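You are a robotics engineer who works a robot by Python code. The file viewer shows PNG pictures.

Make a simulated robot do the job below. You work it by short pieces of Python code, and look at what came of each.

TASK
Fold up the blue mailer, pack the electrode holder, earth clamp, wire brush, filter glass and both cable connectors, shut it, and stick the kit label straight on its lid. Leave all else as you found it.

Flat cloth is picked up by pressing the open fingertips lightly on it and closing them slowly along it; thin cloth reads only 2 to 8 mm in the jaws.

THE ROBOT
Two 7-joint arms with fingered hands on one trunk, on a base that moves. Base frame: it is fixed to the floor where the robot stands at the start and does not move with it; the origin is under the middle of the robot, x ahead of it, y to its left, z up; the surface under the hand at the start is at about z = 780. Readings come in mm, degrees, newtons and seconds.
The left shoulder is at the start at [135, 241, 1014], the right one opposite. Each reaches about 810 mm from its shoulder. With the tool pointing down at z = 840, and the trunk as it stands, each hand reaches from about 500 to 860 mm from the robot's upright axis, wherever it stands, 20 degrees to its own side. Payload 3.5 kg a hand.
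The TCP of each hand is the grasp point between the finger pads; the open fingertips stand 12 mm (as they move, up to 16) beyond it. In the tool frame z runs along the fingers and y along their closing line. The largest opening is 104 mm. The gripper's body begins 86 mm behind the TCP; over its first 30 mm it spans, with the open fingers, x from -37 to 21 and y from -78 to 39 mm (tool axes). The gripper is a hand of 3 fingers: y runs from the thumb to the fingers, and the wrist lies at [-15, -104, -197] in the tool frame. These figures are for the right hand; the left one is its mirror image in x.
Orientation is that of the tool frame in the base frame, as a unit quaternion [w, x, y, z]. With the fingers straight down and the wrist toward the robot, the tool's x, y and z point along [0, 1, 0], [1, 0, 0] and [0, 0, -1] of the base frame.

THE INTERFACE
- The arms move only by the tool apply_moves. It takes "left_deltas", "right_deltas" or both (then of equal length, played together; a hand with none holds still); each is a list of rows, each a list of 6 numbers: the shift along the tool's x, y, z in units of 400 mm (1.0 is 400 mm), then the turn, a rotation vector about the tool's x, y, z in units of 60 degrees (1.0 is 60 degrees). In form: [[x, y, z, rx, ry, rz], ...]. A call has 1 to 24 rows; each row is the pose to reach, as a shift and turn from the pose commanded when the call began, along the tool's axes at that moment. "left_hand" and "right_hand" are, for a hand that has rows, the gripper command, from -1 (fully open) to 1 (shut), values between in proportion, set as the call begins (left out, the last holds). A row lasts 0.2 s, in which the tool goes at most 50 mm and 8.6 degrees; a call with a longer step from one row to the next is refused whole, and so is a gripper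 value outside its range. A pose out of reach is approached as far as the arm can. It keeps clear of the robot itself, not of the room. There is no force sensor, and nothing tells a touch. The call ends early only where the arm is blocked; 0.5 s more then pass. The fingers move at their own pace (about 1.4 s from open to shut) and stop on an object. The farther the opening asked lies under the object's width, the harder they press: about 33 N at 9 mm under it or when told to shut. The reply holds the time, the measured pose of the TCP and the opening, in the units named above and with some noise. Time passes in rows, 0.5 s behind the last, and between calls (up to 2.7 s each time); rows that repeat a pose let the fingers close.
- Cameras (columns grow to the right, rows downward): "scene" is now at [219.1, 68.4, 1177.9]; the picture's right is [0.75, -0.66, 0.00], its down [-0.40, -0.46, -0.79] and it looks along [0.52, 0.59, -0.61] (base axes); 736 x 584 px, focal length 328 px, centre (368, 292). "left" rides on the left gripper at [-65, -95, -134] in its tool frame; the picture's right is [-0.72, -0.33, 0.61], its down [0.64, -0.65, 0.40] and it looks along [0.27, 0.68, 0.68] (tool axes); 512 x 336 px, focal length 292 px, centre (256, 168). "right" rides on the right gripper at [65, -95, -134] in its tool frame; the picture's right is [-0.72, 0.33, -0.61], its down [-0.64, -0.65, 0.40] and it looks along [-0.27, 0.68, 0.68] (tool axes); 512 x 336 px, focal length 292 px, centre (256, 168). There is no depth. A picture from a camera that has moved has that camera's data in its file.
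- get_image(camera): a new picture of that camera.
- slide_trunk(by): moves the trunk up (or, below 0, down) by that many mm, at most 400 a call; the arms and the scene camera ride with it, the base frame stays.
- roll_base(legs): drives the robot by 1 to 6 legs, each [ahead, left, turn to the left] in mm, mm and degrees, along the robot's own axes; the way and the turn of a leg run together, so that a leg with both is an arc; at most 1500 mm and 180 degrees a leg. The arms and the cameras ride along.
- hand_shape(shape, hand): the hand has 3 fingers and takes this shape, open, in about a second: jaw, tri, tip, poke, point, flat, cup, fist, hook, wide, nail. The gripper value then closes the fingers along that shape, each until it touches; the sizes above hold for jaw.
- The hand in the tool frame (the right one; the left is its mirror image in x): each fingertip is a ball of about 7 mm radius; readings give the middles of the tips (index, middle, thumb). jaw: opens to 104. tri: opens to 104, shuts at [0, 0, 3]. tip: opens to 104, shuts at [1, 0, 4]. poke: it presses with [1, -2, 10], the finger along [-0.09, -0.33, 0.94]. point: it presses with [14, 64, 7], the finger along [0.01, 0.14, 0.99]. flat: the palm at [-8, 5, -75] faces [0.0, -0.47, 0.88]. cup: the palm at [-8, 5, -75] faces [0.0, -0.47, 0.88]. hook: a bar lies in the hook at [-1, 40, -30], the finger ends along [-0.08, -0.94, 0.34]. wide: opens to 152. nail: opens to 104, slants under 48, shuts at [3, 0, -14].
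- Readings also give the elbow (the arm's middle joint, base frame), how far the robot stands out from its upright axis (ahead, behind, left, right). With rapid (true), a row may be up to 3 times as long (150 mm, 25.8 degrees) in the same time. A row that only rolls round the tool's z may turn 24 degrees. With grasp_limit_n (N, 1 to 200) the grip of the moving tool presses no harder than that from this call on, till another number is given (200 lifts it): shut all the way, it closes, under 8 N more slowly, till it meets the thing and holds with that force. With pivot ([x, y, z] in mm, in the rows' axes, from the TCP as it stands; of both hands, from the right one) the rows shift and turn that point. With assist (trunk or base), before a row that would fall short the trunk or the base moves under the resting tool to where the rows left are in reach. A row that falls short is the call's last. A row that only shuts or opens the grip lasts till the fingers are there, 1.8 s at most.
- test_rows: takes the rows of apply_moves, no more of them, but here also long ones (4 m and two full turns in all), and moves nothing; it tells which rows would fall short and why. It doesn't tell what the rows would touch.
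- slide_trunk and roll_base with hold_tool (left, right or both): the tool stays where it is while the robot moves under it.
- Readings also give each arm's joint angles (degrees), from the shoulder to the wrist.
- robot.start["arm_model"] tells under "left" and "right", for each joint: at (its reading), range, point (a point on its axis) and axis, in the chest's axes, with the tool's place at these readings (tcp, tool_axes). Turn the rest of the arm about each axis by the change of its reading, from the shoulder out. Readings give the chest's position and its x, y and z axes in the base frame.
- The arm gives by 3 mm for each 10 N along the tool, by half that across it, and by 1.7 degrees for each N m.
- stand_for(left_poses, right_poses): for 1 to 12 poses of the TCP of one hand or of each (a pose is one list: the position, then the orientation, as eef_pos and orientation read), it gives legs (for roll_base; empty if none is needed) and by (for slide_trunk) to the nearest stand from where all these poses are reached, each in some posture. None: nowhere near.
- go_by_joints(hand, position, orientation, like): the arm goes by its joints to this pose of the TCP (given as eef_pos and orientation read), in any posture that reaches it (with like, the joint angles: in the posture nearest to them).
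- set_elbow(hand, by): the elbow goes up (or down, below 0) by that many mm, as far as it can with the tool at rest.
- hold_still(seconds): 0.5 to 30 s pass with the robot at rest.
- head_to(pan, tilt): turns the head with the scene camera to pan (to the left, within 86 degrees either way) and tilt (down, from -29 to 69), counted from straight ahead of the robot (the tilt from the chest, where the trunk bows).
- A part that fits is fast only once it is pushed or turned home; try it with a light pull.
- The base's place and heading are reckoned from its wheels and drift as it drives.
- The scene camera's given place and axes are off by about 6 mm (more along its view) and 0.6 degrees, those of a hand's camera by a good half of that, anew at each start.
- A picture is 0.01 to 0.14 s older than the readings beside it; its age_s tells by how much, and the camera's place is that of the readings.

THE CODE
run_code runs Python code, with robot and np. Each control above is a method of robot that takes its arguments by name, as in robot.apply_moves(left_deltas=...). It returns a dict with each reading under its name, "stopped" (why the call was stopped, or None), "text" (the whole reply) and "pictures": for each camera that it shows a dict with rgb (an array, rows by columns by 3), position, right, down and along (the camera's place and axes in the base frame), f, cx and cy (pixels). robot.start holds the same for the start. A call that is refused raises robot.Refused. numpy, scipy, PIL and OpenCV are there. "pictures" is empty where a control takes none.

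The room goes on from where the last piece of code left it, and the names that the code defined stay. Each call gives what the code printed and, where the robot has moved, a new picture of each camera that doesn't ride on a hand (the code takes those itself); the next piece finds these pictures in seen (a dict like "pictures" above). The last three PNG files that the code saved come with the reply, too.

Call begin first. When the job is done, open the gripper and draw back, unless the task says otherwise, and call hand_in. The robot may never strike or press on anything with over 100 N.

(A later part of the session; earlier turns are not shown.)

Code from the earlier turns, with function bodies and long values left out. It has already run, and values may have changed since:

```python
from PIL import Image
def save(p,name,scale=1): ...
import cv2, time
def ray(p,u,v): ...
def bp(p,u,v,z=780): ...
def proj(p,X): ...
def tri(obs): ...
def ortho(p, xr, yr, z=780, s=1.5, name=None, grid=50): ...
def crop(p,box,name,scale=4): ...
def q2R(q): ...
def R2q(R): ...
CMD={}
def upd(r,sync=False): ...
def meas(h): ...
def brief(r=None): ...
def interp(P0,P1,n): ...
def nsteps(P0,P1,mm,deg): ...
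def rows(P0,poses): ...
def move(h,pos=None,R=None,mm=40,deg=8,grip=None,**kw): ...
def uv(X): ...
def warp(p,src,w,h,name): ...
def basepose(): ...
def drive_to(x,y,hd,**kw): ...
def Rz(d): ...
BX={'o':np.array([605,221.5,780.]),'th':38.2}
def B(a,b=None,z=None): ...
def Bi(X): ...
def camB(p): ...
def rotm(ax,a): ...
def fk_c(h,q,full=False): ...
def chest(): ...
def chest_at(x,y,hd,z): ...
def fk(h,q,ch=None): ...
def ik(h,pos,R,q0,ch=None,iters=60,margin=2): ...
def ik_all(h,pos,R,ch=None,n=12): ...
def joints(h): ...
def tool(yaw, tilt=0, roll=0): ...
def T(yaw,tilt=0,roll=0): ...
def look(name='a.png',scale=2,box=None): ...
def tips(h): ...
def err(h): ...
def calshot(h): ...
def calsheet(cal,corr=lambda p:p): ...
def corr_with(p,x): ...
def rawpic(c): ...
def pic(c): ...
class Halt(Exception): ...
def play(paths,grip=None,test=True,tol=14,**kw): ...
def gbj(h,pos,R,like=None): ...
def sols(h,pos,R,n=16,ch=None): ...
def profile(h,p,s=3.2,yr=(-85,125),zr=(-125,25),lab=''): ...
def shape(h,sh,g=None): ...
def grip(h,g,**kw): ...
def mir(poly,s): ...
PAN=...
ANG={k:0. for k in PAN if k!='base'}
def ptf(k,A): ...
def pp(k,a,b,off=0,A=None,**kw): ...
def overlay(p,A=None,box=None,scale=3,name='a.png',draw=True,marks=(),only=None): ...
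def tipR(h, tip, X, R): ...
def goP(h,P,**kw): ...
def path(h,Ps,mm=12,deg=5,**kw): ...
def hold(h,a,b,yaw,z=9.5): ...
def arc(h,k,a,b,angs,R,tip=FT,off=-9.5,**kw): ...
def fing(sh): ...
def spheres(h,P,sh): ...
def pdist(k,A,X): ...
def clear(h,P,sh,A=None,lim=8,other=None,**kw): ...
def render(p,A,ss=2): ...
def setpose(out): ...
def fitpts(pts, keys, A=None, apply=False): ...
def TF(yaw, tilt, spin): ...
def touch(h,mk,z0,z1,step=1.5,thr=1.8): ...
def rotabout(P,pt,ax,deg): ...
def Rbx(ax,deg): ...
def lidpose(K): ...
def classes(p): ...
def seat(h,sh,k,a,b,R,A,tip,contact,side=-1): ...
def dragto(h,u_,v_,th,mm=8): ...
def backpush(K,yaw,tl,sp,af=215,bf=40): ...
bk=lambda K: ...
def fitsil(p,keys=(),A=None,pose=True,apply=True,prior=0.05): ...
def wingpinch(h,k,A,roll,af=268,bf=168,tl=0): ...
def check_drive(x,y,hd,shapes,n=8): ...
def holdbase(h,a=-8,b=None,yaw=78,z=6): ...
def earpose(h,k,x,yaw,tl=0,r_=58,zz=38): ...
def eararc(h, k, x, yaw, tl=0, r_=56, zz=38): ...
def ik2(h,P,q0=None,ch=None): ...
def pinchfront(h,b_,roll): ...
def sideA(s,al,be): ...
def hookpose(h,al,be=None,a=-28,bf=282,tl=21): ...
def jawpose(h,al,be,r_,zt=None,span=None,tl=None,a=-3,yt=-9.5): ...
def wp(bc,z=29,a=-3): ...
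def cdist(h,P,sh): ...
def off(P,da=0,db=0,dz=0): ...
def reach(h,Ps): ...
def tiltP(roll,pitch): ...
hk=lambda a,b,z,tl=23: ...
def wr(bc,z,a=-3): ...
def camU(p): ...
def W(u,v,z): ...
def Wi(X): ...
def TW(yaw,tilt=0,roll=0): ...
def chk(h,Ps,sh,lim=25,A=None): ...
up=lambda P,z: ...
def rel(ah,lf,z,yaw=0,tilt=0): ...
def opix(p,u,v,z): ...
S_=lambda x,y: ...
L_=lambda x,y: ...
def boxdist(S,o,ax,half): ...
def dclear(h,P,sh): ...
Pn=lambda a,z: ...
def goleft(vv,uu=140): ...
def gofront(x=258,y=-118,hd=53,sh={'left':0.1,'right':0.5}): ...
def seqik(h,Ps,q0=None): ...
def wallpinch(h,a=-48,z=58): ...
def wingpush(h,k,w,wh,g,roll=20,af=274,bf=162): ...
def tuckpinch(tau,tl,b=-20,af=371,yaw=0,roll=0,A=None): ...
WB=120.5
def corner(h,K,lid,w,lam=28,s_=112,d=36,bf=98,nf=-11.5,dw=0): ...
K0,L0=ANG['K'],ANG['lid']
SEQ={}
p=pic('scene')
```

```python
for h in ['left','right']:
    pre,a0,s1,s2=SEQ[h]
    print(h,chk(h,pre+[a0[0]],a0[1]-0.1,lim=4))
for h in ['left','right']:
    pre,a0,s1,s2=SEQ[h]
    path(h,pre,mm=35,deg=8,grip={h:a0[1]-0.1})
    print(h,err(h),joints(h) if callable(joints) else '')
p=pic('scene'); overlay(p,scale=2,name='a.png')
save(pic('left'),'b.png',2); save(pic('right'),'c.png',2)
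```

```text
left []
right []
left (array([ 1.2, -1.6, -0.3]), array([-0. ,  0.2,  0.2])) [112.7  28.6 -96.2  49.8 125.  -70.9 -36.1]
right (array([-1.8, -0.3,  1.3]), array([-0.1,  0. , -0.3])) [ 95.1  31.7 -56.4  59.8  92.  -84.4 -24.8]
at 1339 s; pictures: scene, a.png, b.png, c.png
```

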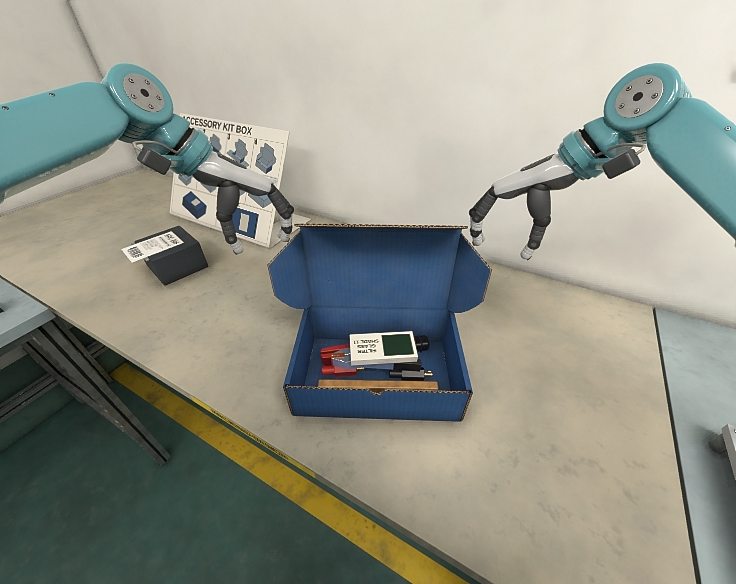

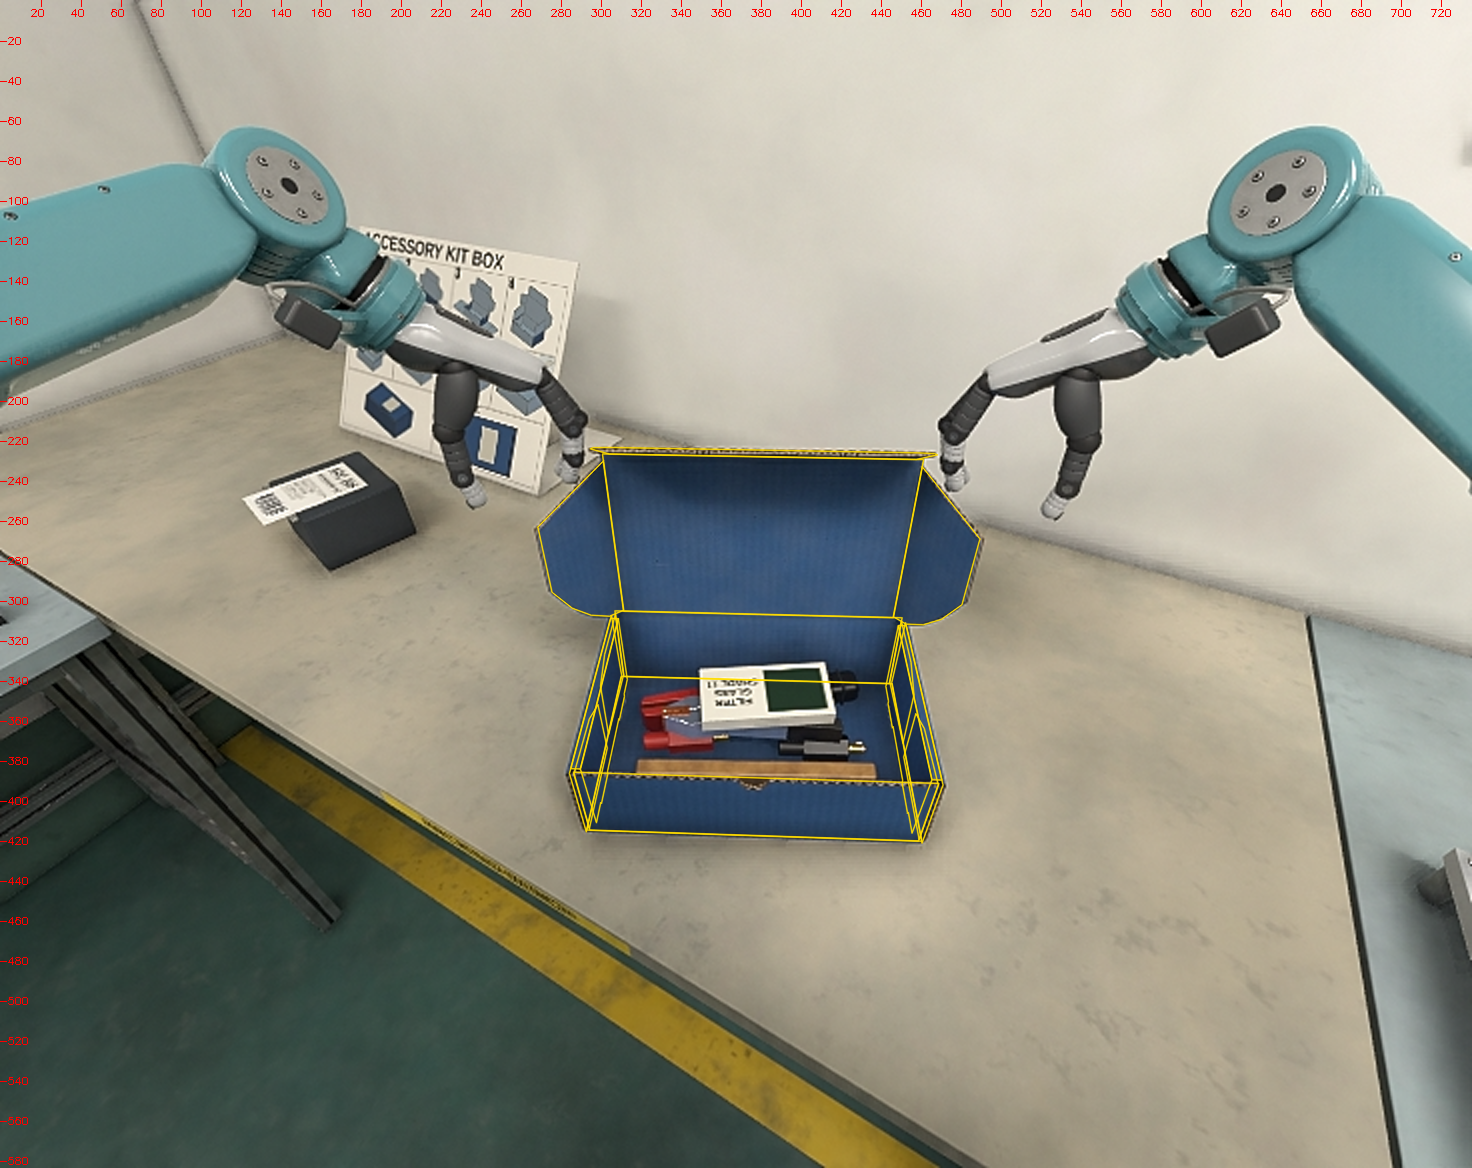

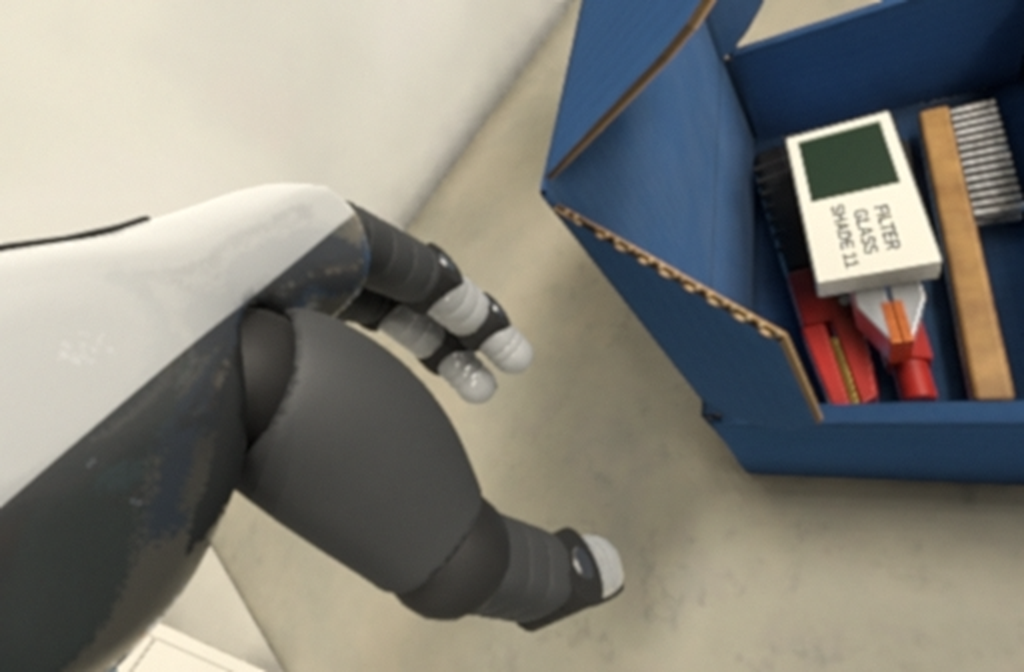

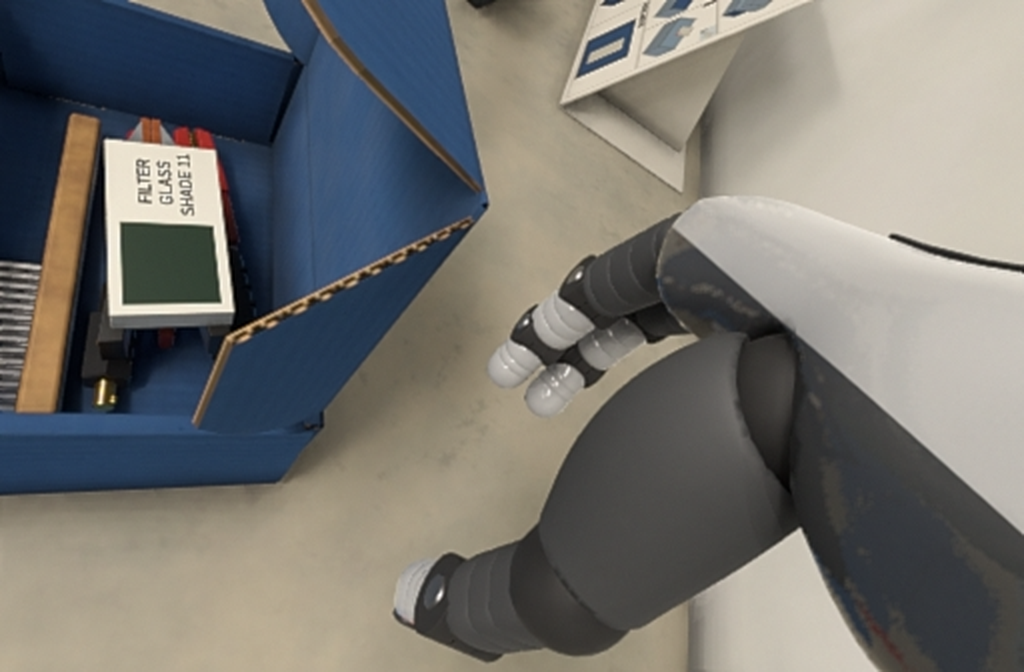

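```python
HS=['left','right']
play({h:interp(CMD[h],SEQ[h][1][0],7) for h in HS})
for h in HS: print(h,err(h),[Bi(t).round(1).tolist() for t in tips(h)] if True else '')
p=pic('scene'); overlay(p,box=(180,140,580,440),scale=3,name='a.png')
overlay(pic('left'),scale=2,name='b.png'); overlay(pic('right'),scale=2,name='c.png')
```

```text
left (array([-0.8, -0.1,  0.2]), array([0.1, 0.1, 0.3])) [[-477.7, 238.5, -585.2], [-461.5, 233.0, -588.0], [-451.2, 308.6, -582.3]]
right (array([-0.4, -0.4,  0.1]), array([-0.1, -0.1, -0.3])) [[-622.2, 120.9, -585.2], [-621.2, 104.3, -587.2], [-696.3, 110.1, -583.1]]
at 1341 s; pictures: scene, a.png, b.png, c.png
```

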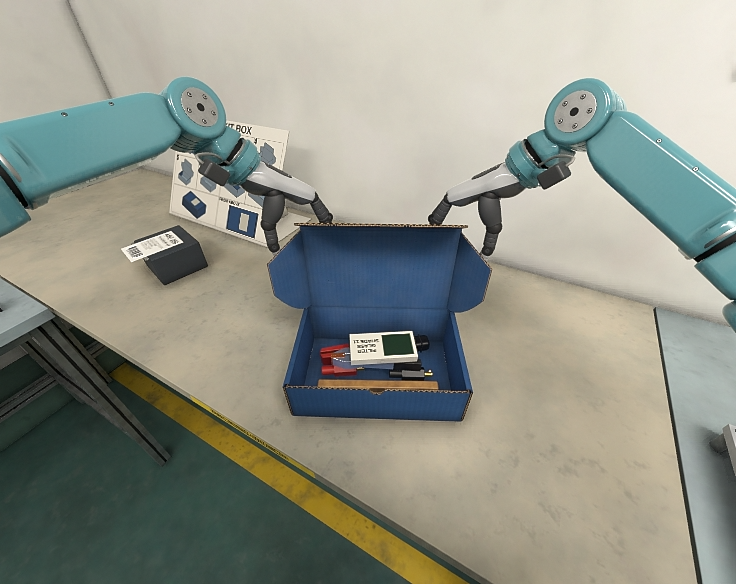

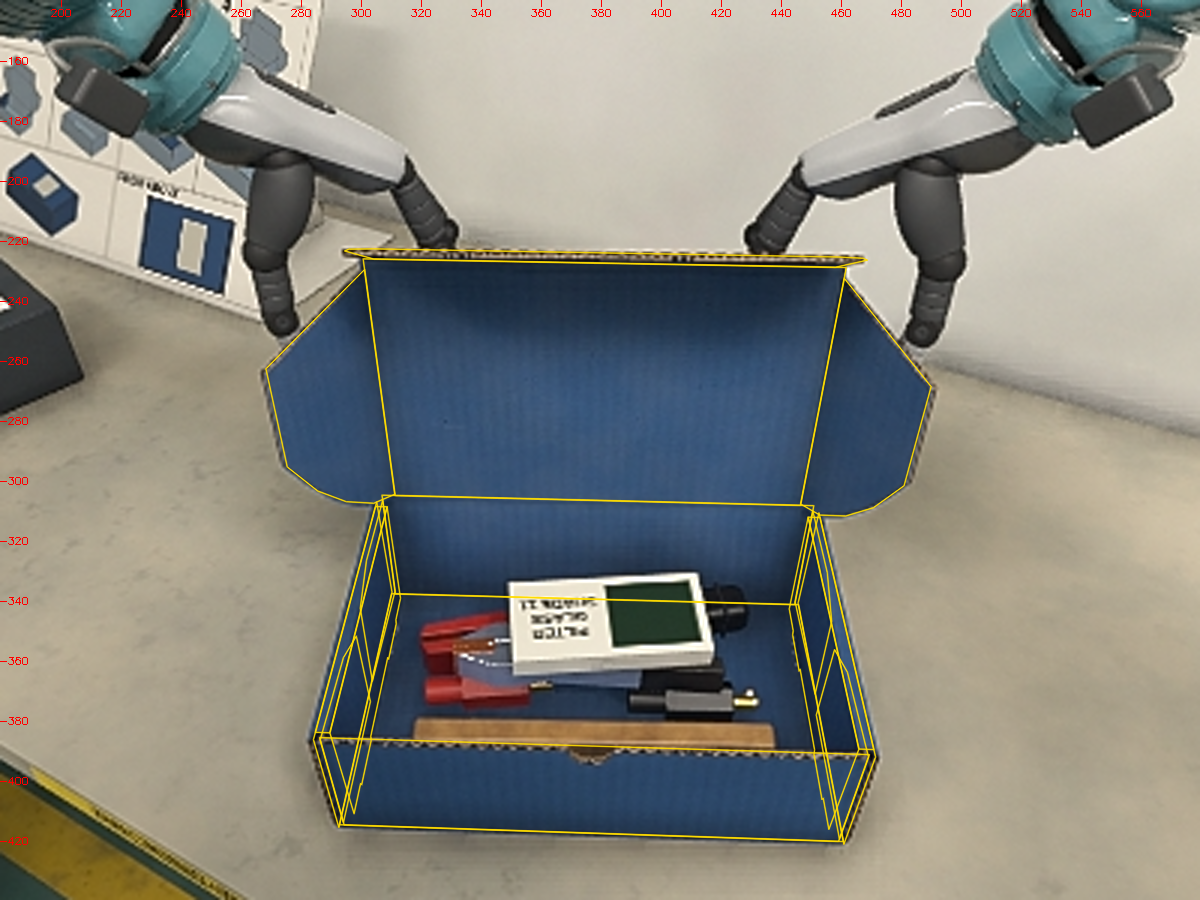

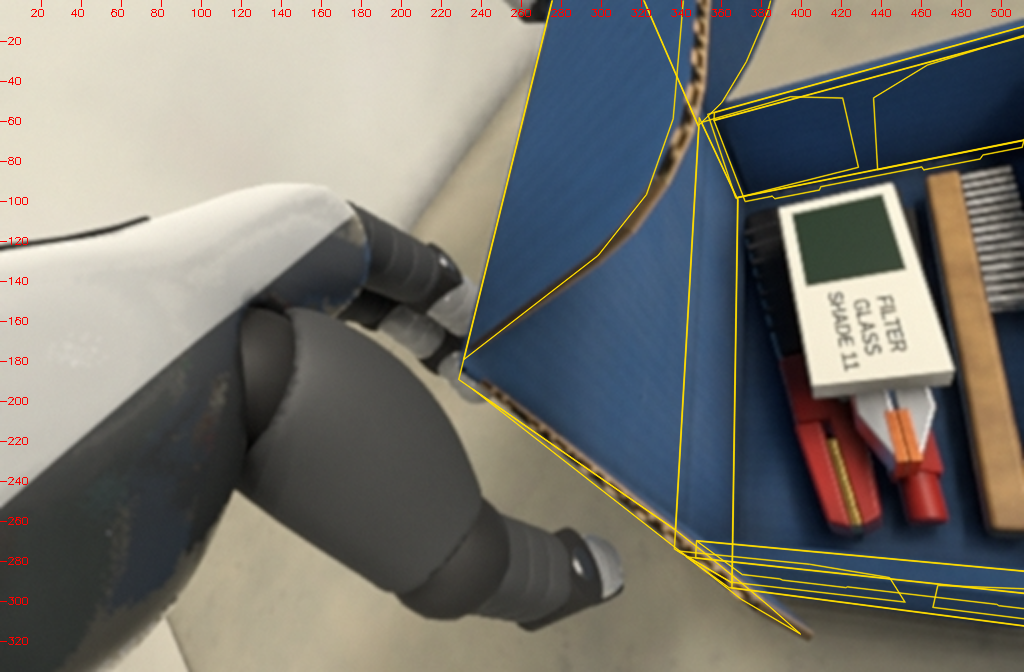

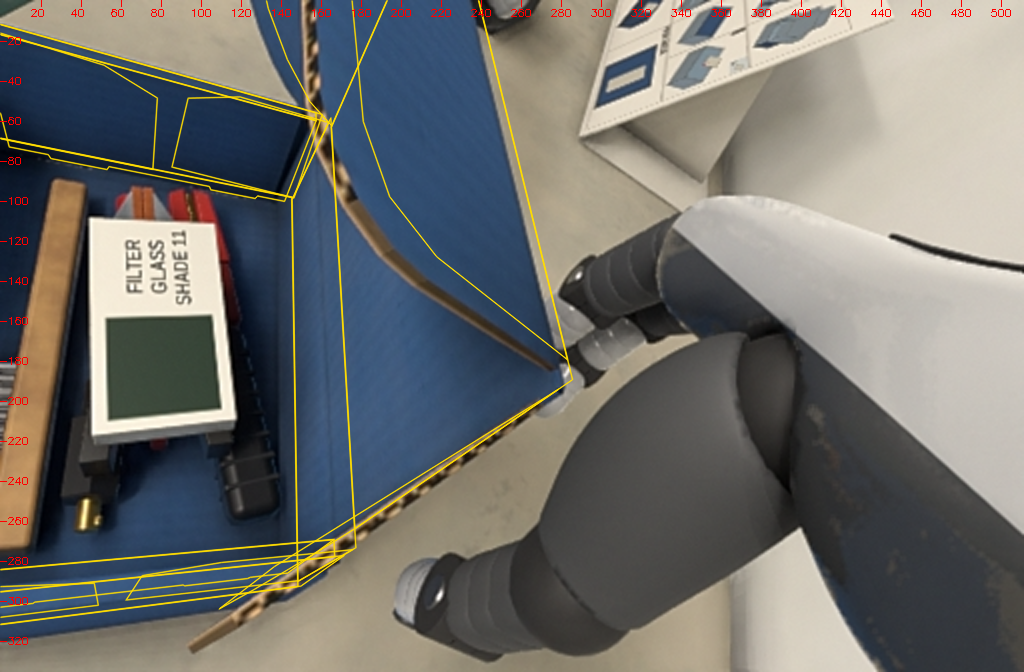

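```python
def both(qs,n=3,**kw):
    return play({h:interp(CMD[h],qs[h][0],n) for h in qs},{h:qs[h][1] for h in qs},**kw)
for i in range(5):
    r=both({h:SEQ[h][2][i] for h in HS},n=2,grasp_limit_n=10)
    print(i,[ (err(h)[0].round(1).tolist(),np.round(tips(h),0).tolist()) for h in HS])
ANG.update(wL=96,wR=96)
p=pic('scene'); overlay(p,box=(180,140,580,440),scale=3,name='a.png')
overlay(pic('left'),scale=2,name='b.png'); overlay(pic('right'),scale=2,name='c.png')
```

```text
0 [([0.5, 0.0, 0.5], [[104.0, 95.0, 196.0], [118.0, 104.0, 192.0], [68.0, 147.0, 199.0]]), ([-0.8, -0.5, 0.8], [[102.0, -96.0, 197.0], [116.0, -106.0, 193.0], [68.0, -147.0, 198.0]])]
1 [([1.0, 0.0, 0.3], [[104.0, 94.0, 197.0], [116.0, 106.0, 192.0], [64.0, 145.0, 197.0]]), ([0.4, -0.4, 0.1], [[104.0, -93.0, 196.0], [115.0, -106.0, 191.0], [65.0, -144.0, 196.0]])]
2 [([-0.7, 1.2, 1.2], [[101.0, 94.0, 198.0], [111.0, 107.0, 192.0], [59.0, 140.0, 198.0]]), ([0.5, -0.3, -0.2], [[103.0, -94.0, 196.0], [113.0, -106.0, 190.0], [60.0, -139.0, 196.0]])]
3 [([-1.2, -0.1, 0.2], [[101.0, 94.0, 198.0], [108.0, 106.0, 190.0], [57.0, 131.0, 198.0]]), ([0.4, -1.7, 0.8], [[102.0, -95.0, 197.0], [112.0, -108.0, 190.0], [57.0, -134.0, 198.0]])]
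4 [([-0.9, 0.5, -0.5], [[100.0, 94.0, 196.0], [108.0, 106.0, 188.0], [55.0, 128.0, 197.0]]), ([0.5, -0.7, -0.3], [[103.0, -93.0, 196.0], [110.0, -106.0, 189.0], [56.0, -129.0, 197.0]])]
at 1346 s; pictures: scene, a.png, b.png, c.png
```

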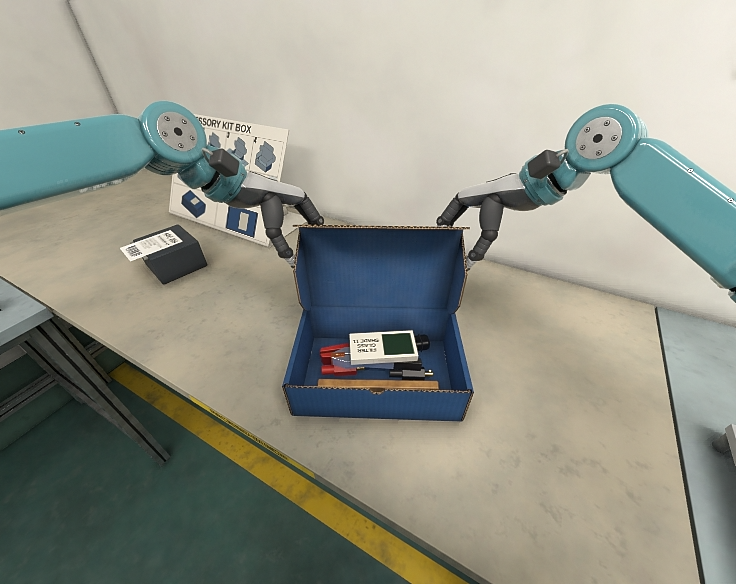

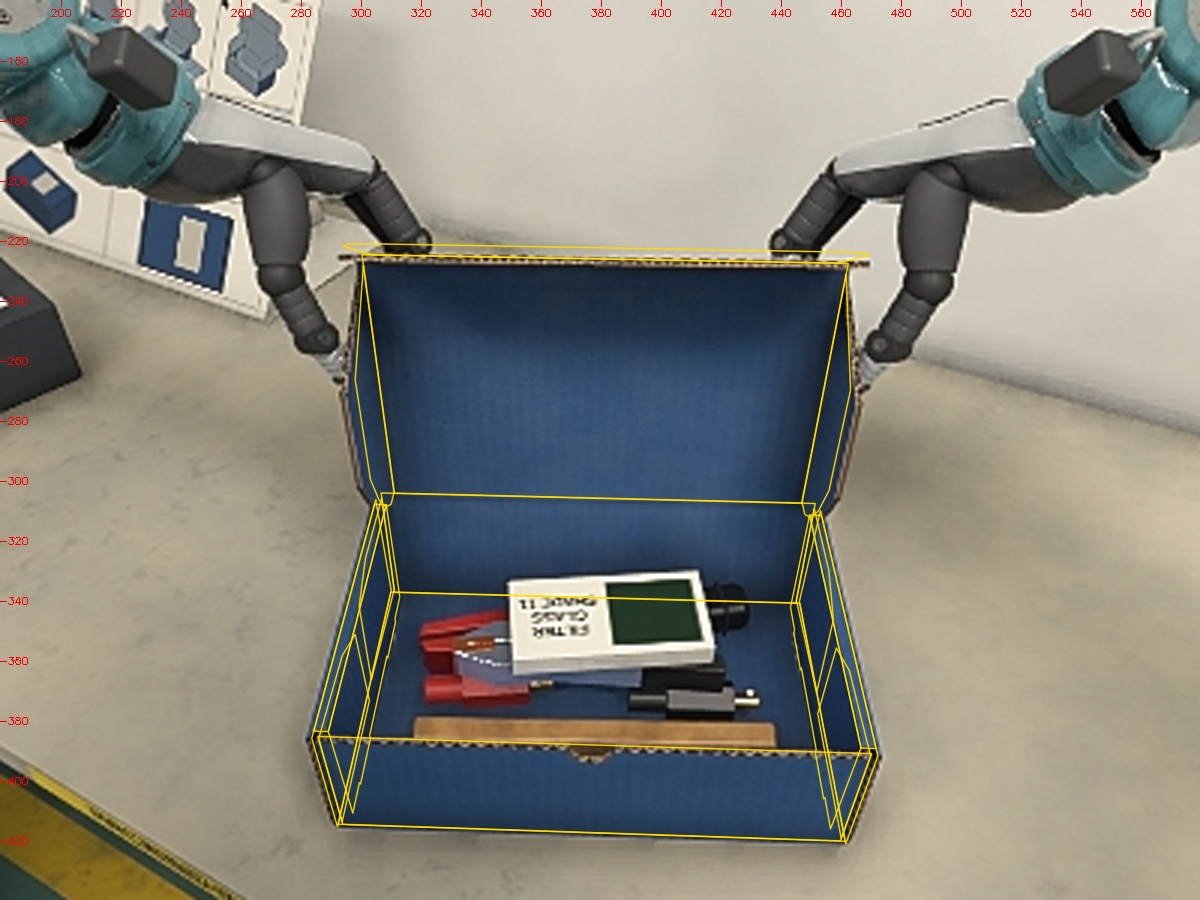

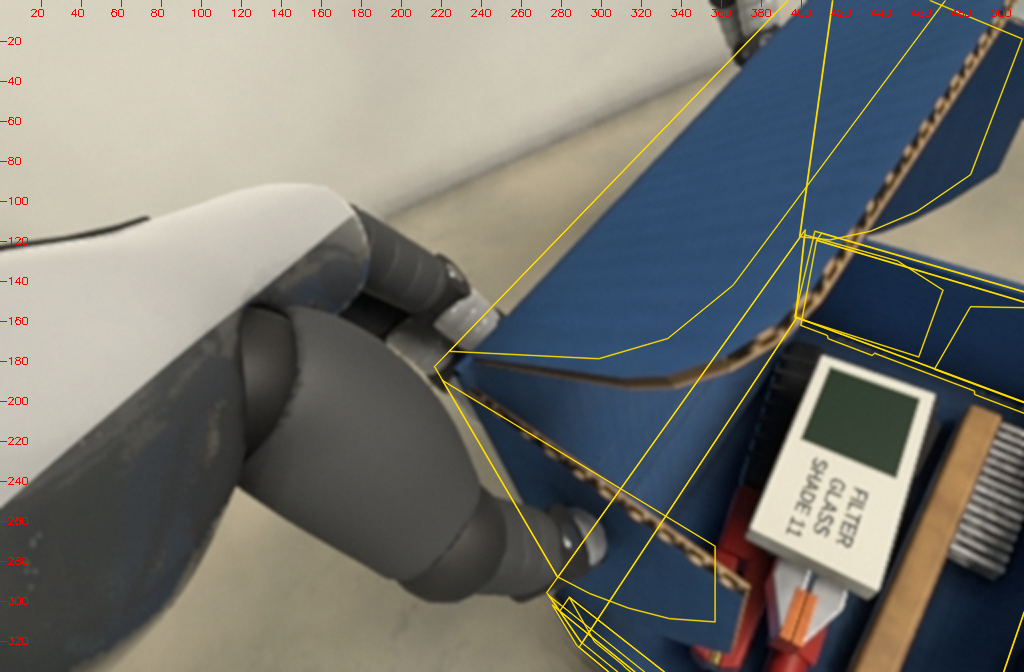

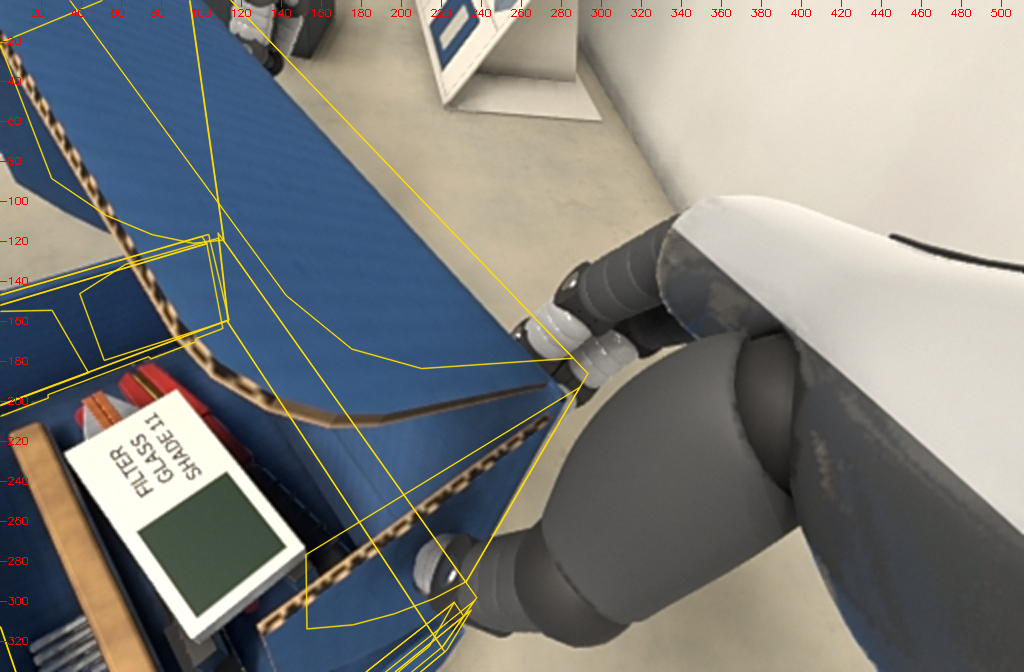

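```python
o=fitsil(p,keys=('K','wL','wR'),apply=False)
A=dict(ANG,K=o['K'],wL=o['wL'],wR=o['wR'])
overlay(p,A,box=(275,215,345,345),scale=8,name='a.png',draw=False)
overlay(p,A,box=(415,215,485,345),scale=8,name='b.png',draw=False)
a=np.array(Image.open('a.png'));b=np.array(Image.open('b.png'));Image.fromarray(np.hstack([a,b])).save('a.png')
overlay(p,A,box=(275,215,345,345),scale=8,name='c.png')
overlay(p,A,box=(415,215,485,345),scale=8,name='b.png')
a=np.array(Image.open('c.png'));b=np.array(Image.open('b.png'));Image.fromarray(np.hstack([a,b])).save('b.png')
```

```text
{'da': -0.7, 'db': 0.0, 'th': -0.0, 'K': 87.7, 'wL': 94.9, 'wR': 95.6} 1401
at 1346 s; pictures: a.png, c.png, b.png
```

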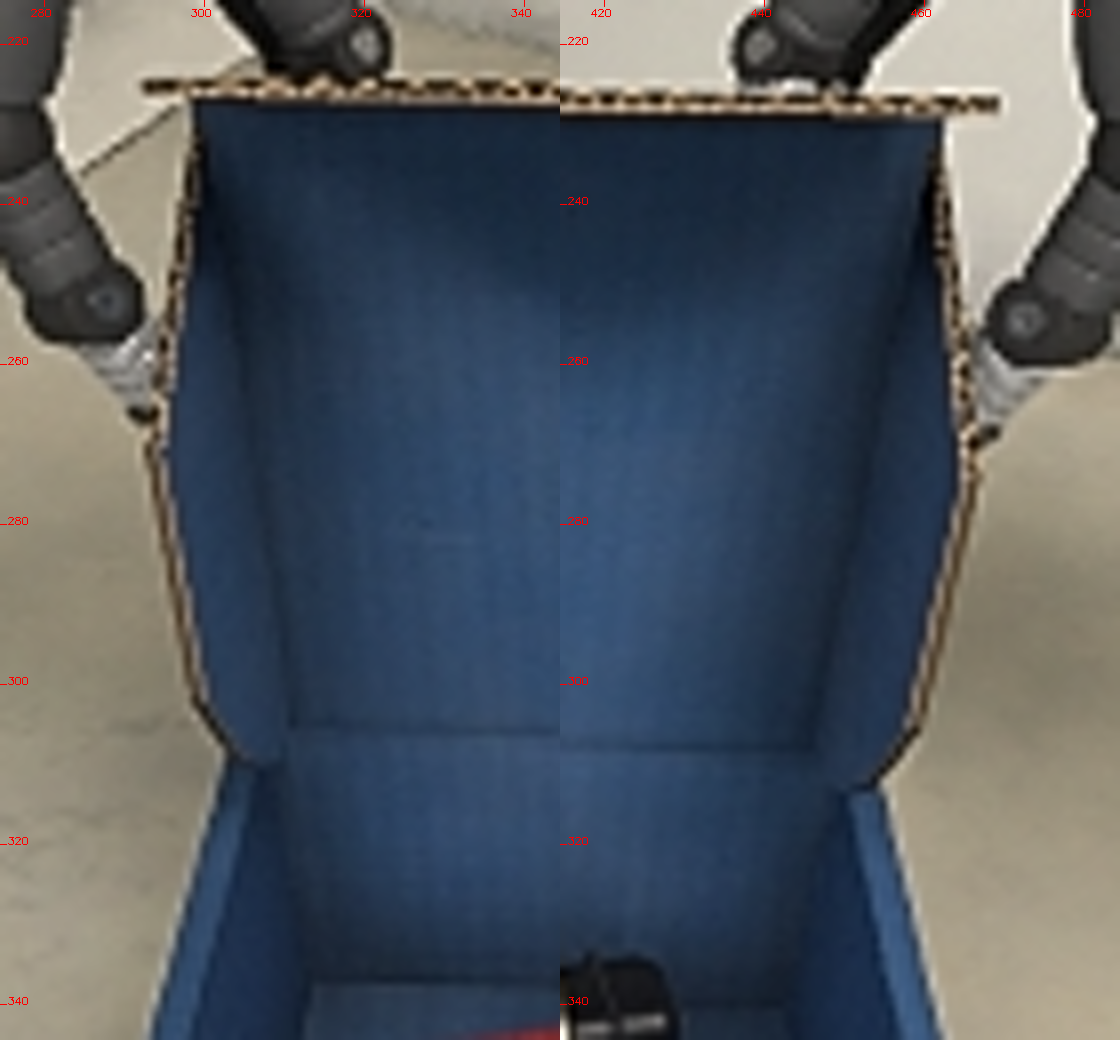

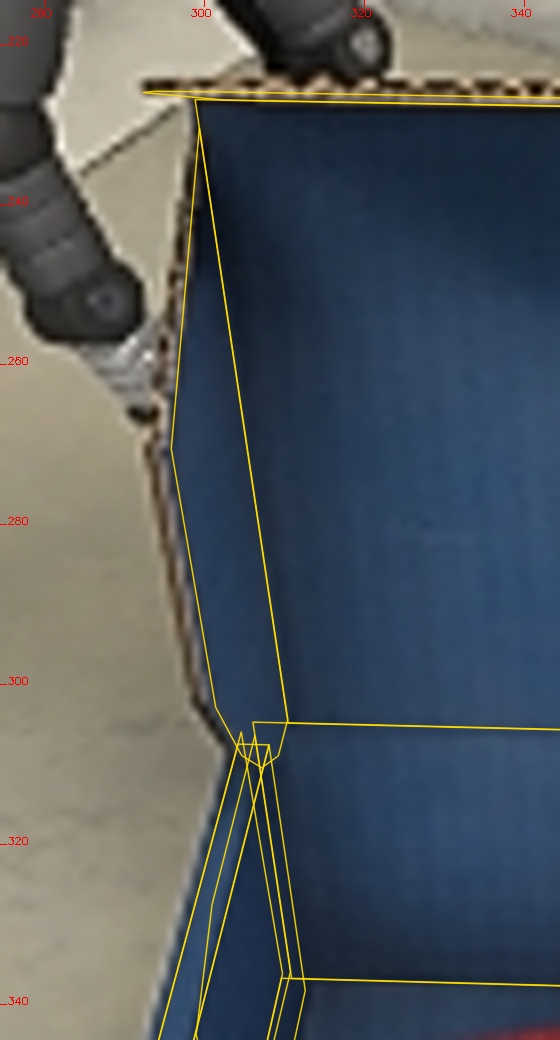

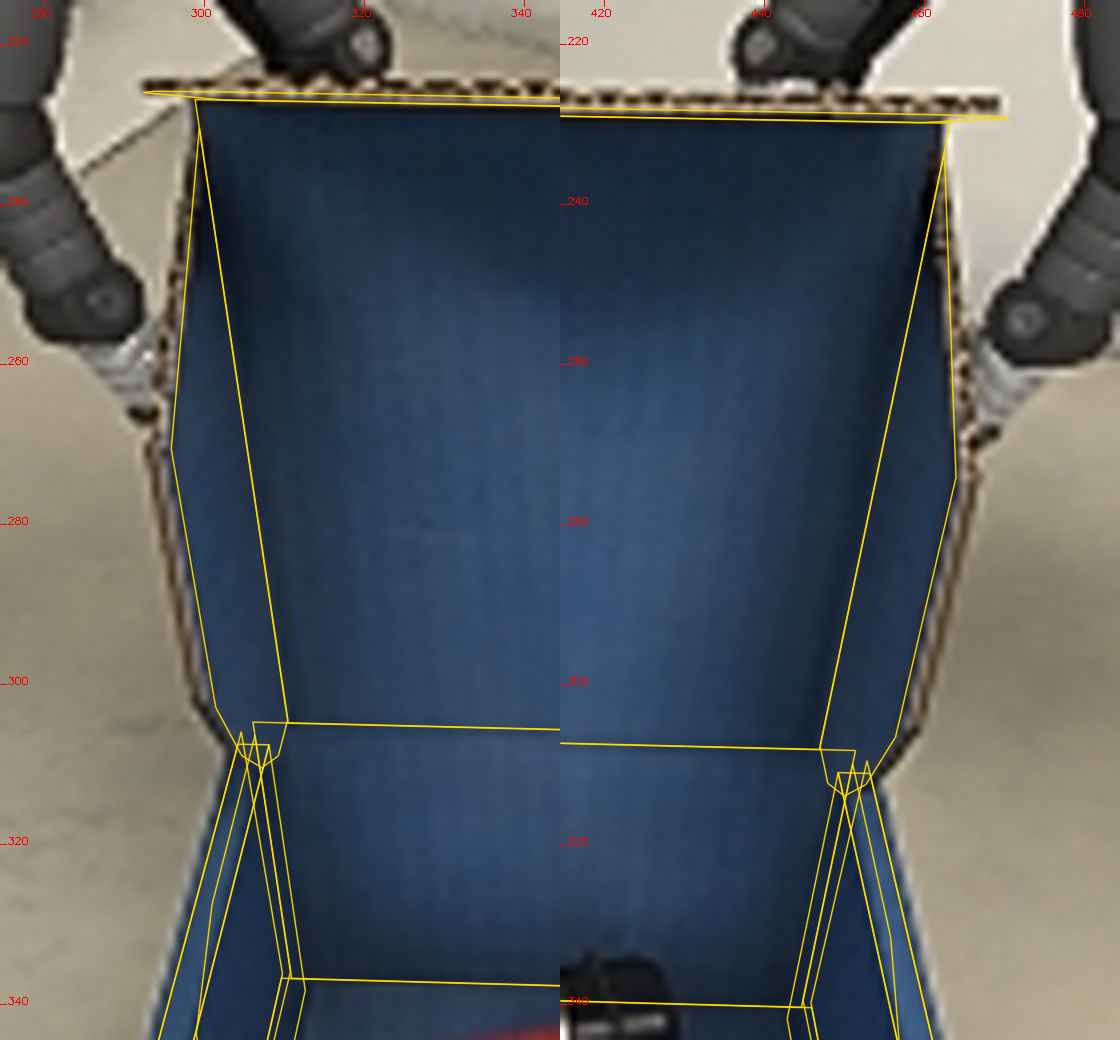

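```python
WN=101
r=both({h:corner(h,87.5,1.5,WN) for h in HS},n=2)
def lidto(seq,w=None,**kw):
    w=w or WN
    qs={h:[corner(h,K,l,w,**kw) for K,l in seq] for h in HS}
    ps={}
    for h in HS:
        out=[];P0=CMD[h]
        for q in qs[h]: out+=interp(P0,q[0],2);P0=q[0]
        ps[h]=out
    r=play(ps,{h:qs[h][-1][1] for h in HS})
    ANG.update(K=seq[-1][0],lid=seq[-1][1]); 
    for h in HS: print(h,err(h)[0].round(1),np.round(tips(h),0).tolist())
def views():
    global p
    p=pic('scene'); overlay(p,box=(230,170,530,440),scale=4,name='a.png',draw=False)
    a=pic('left')['rgb'];b=pic('right')['rgb']
    Image.fromarray(cv2.resize(np.hstack([a,b]),None,fx=1.7,fy=1.7,interpolation=cv2.INTER_CUBIC)).save('b.png')
lidto([(89,3),(90,6),(90,12),(90,19)])
views()
```

```text
left [1.1 0.1 0.6] [[54.0, 93.0, 195.0], [63.0, 107.0, 191.0], [10.0, 124.0, 178.0]]
right [ 0.9 -1.9  1.9] [[54.0, -95.0, 196.0], [63.0, -109.0, 191.0], [11.0, -123.0, 181.0]]
at 1349 s; pictures: scene, a.png, b.png
```

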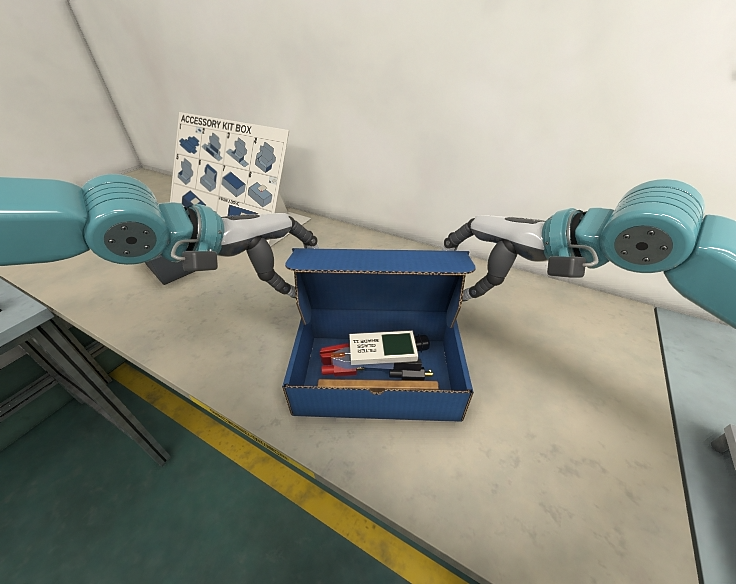

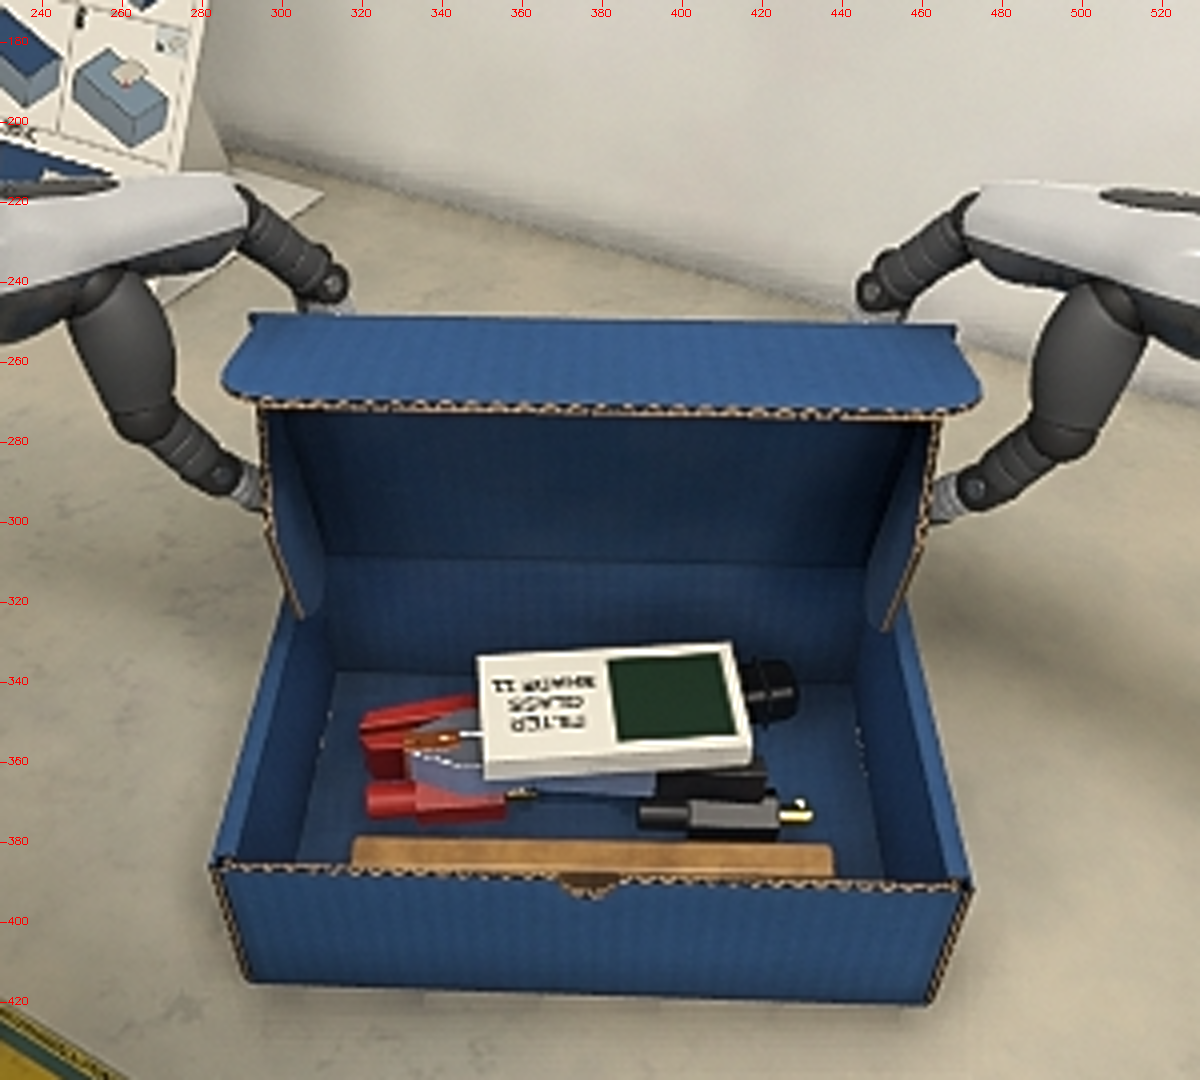

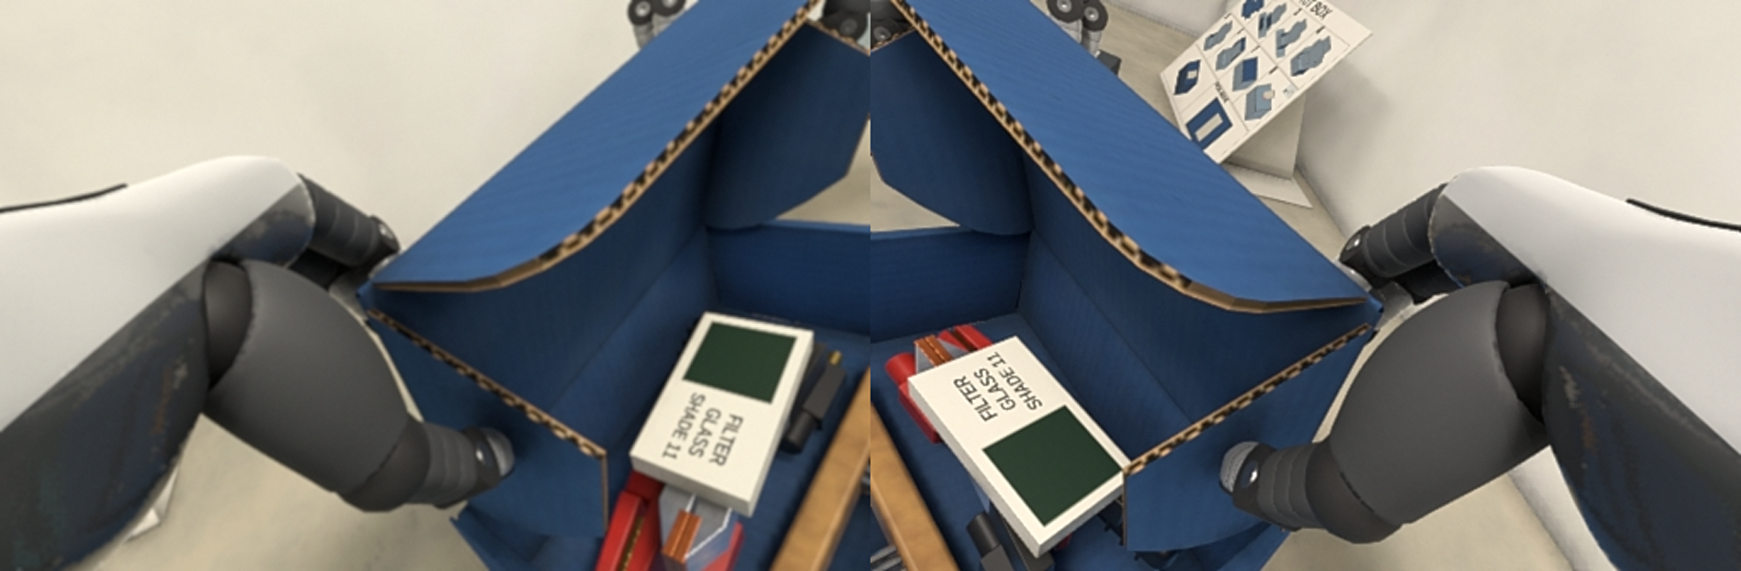

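```python
lidto([(90,25),(90,31),(90,37),(90,42)])
views()
o=fitsil(p,keys=('K','lid'),apply=False)
overlay(p,dict(ANG,K=o['K'],lid=o['lid']),box=(230,170,530,440),scale=4,name='c.png')
```

```text
left [-0.4 -0.   1.7] [[12.0, 93.0, 177.0], [21.0, 107.0, 176.0], [-22.0, 123.0, 144.0]]
right [ 1.2 -1.1 -0.2] [[13.0, -94.0, 174.0], [23.0, -108.0, 173.0], [-21.0, -124.0, 141.0]]
{'da': -1.0, 'db': 0.4, 'th': 0.1, 'K': 93.1, 'lid': 34.7} 743
at 1352 s; pictures: scene, a.png, b.png, c.png
```

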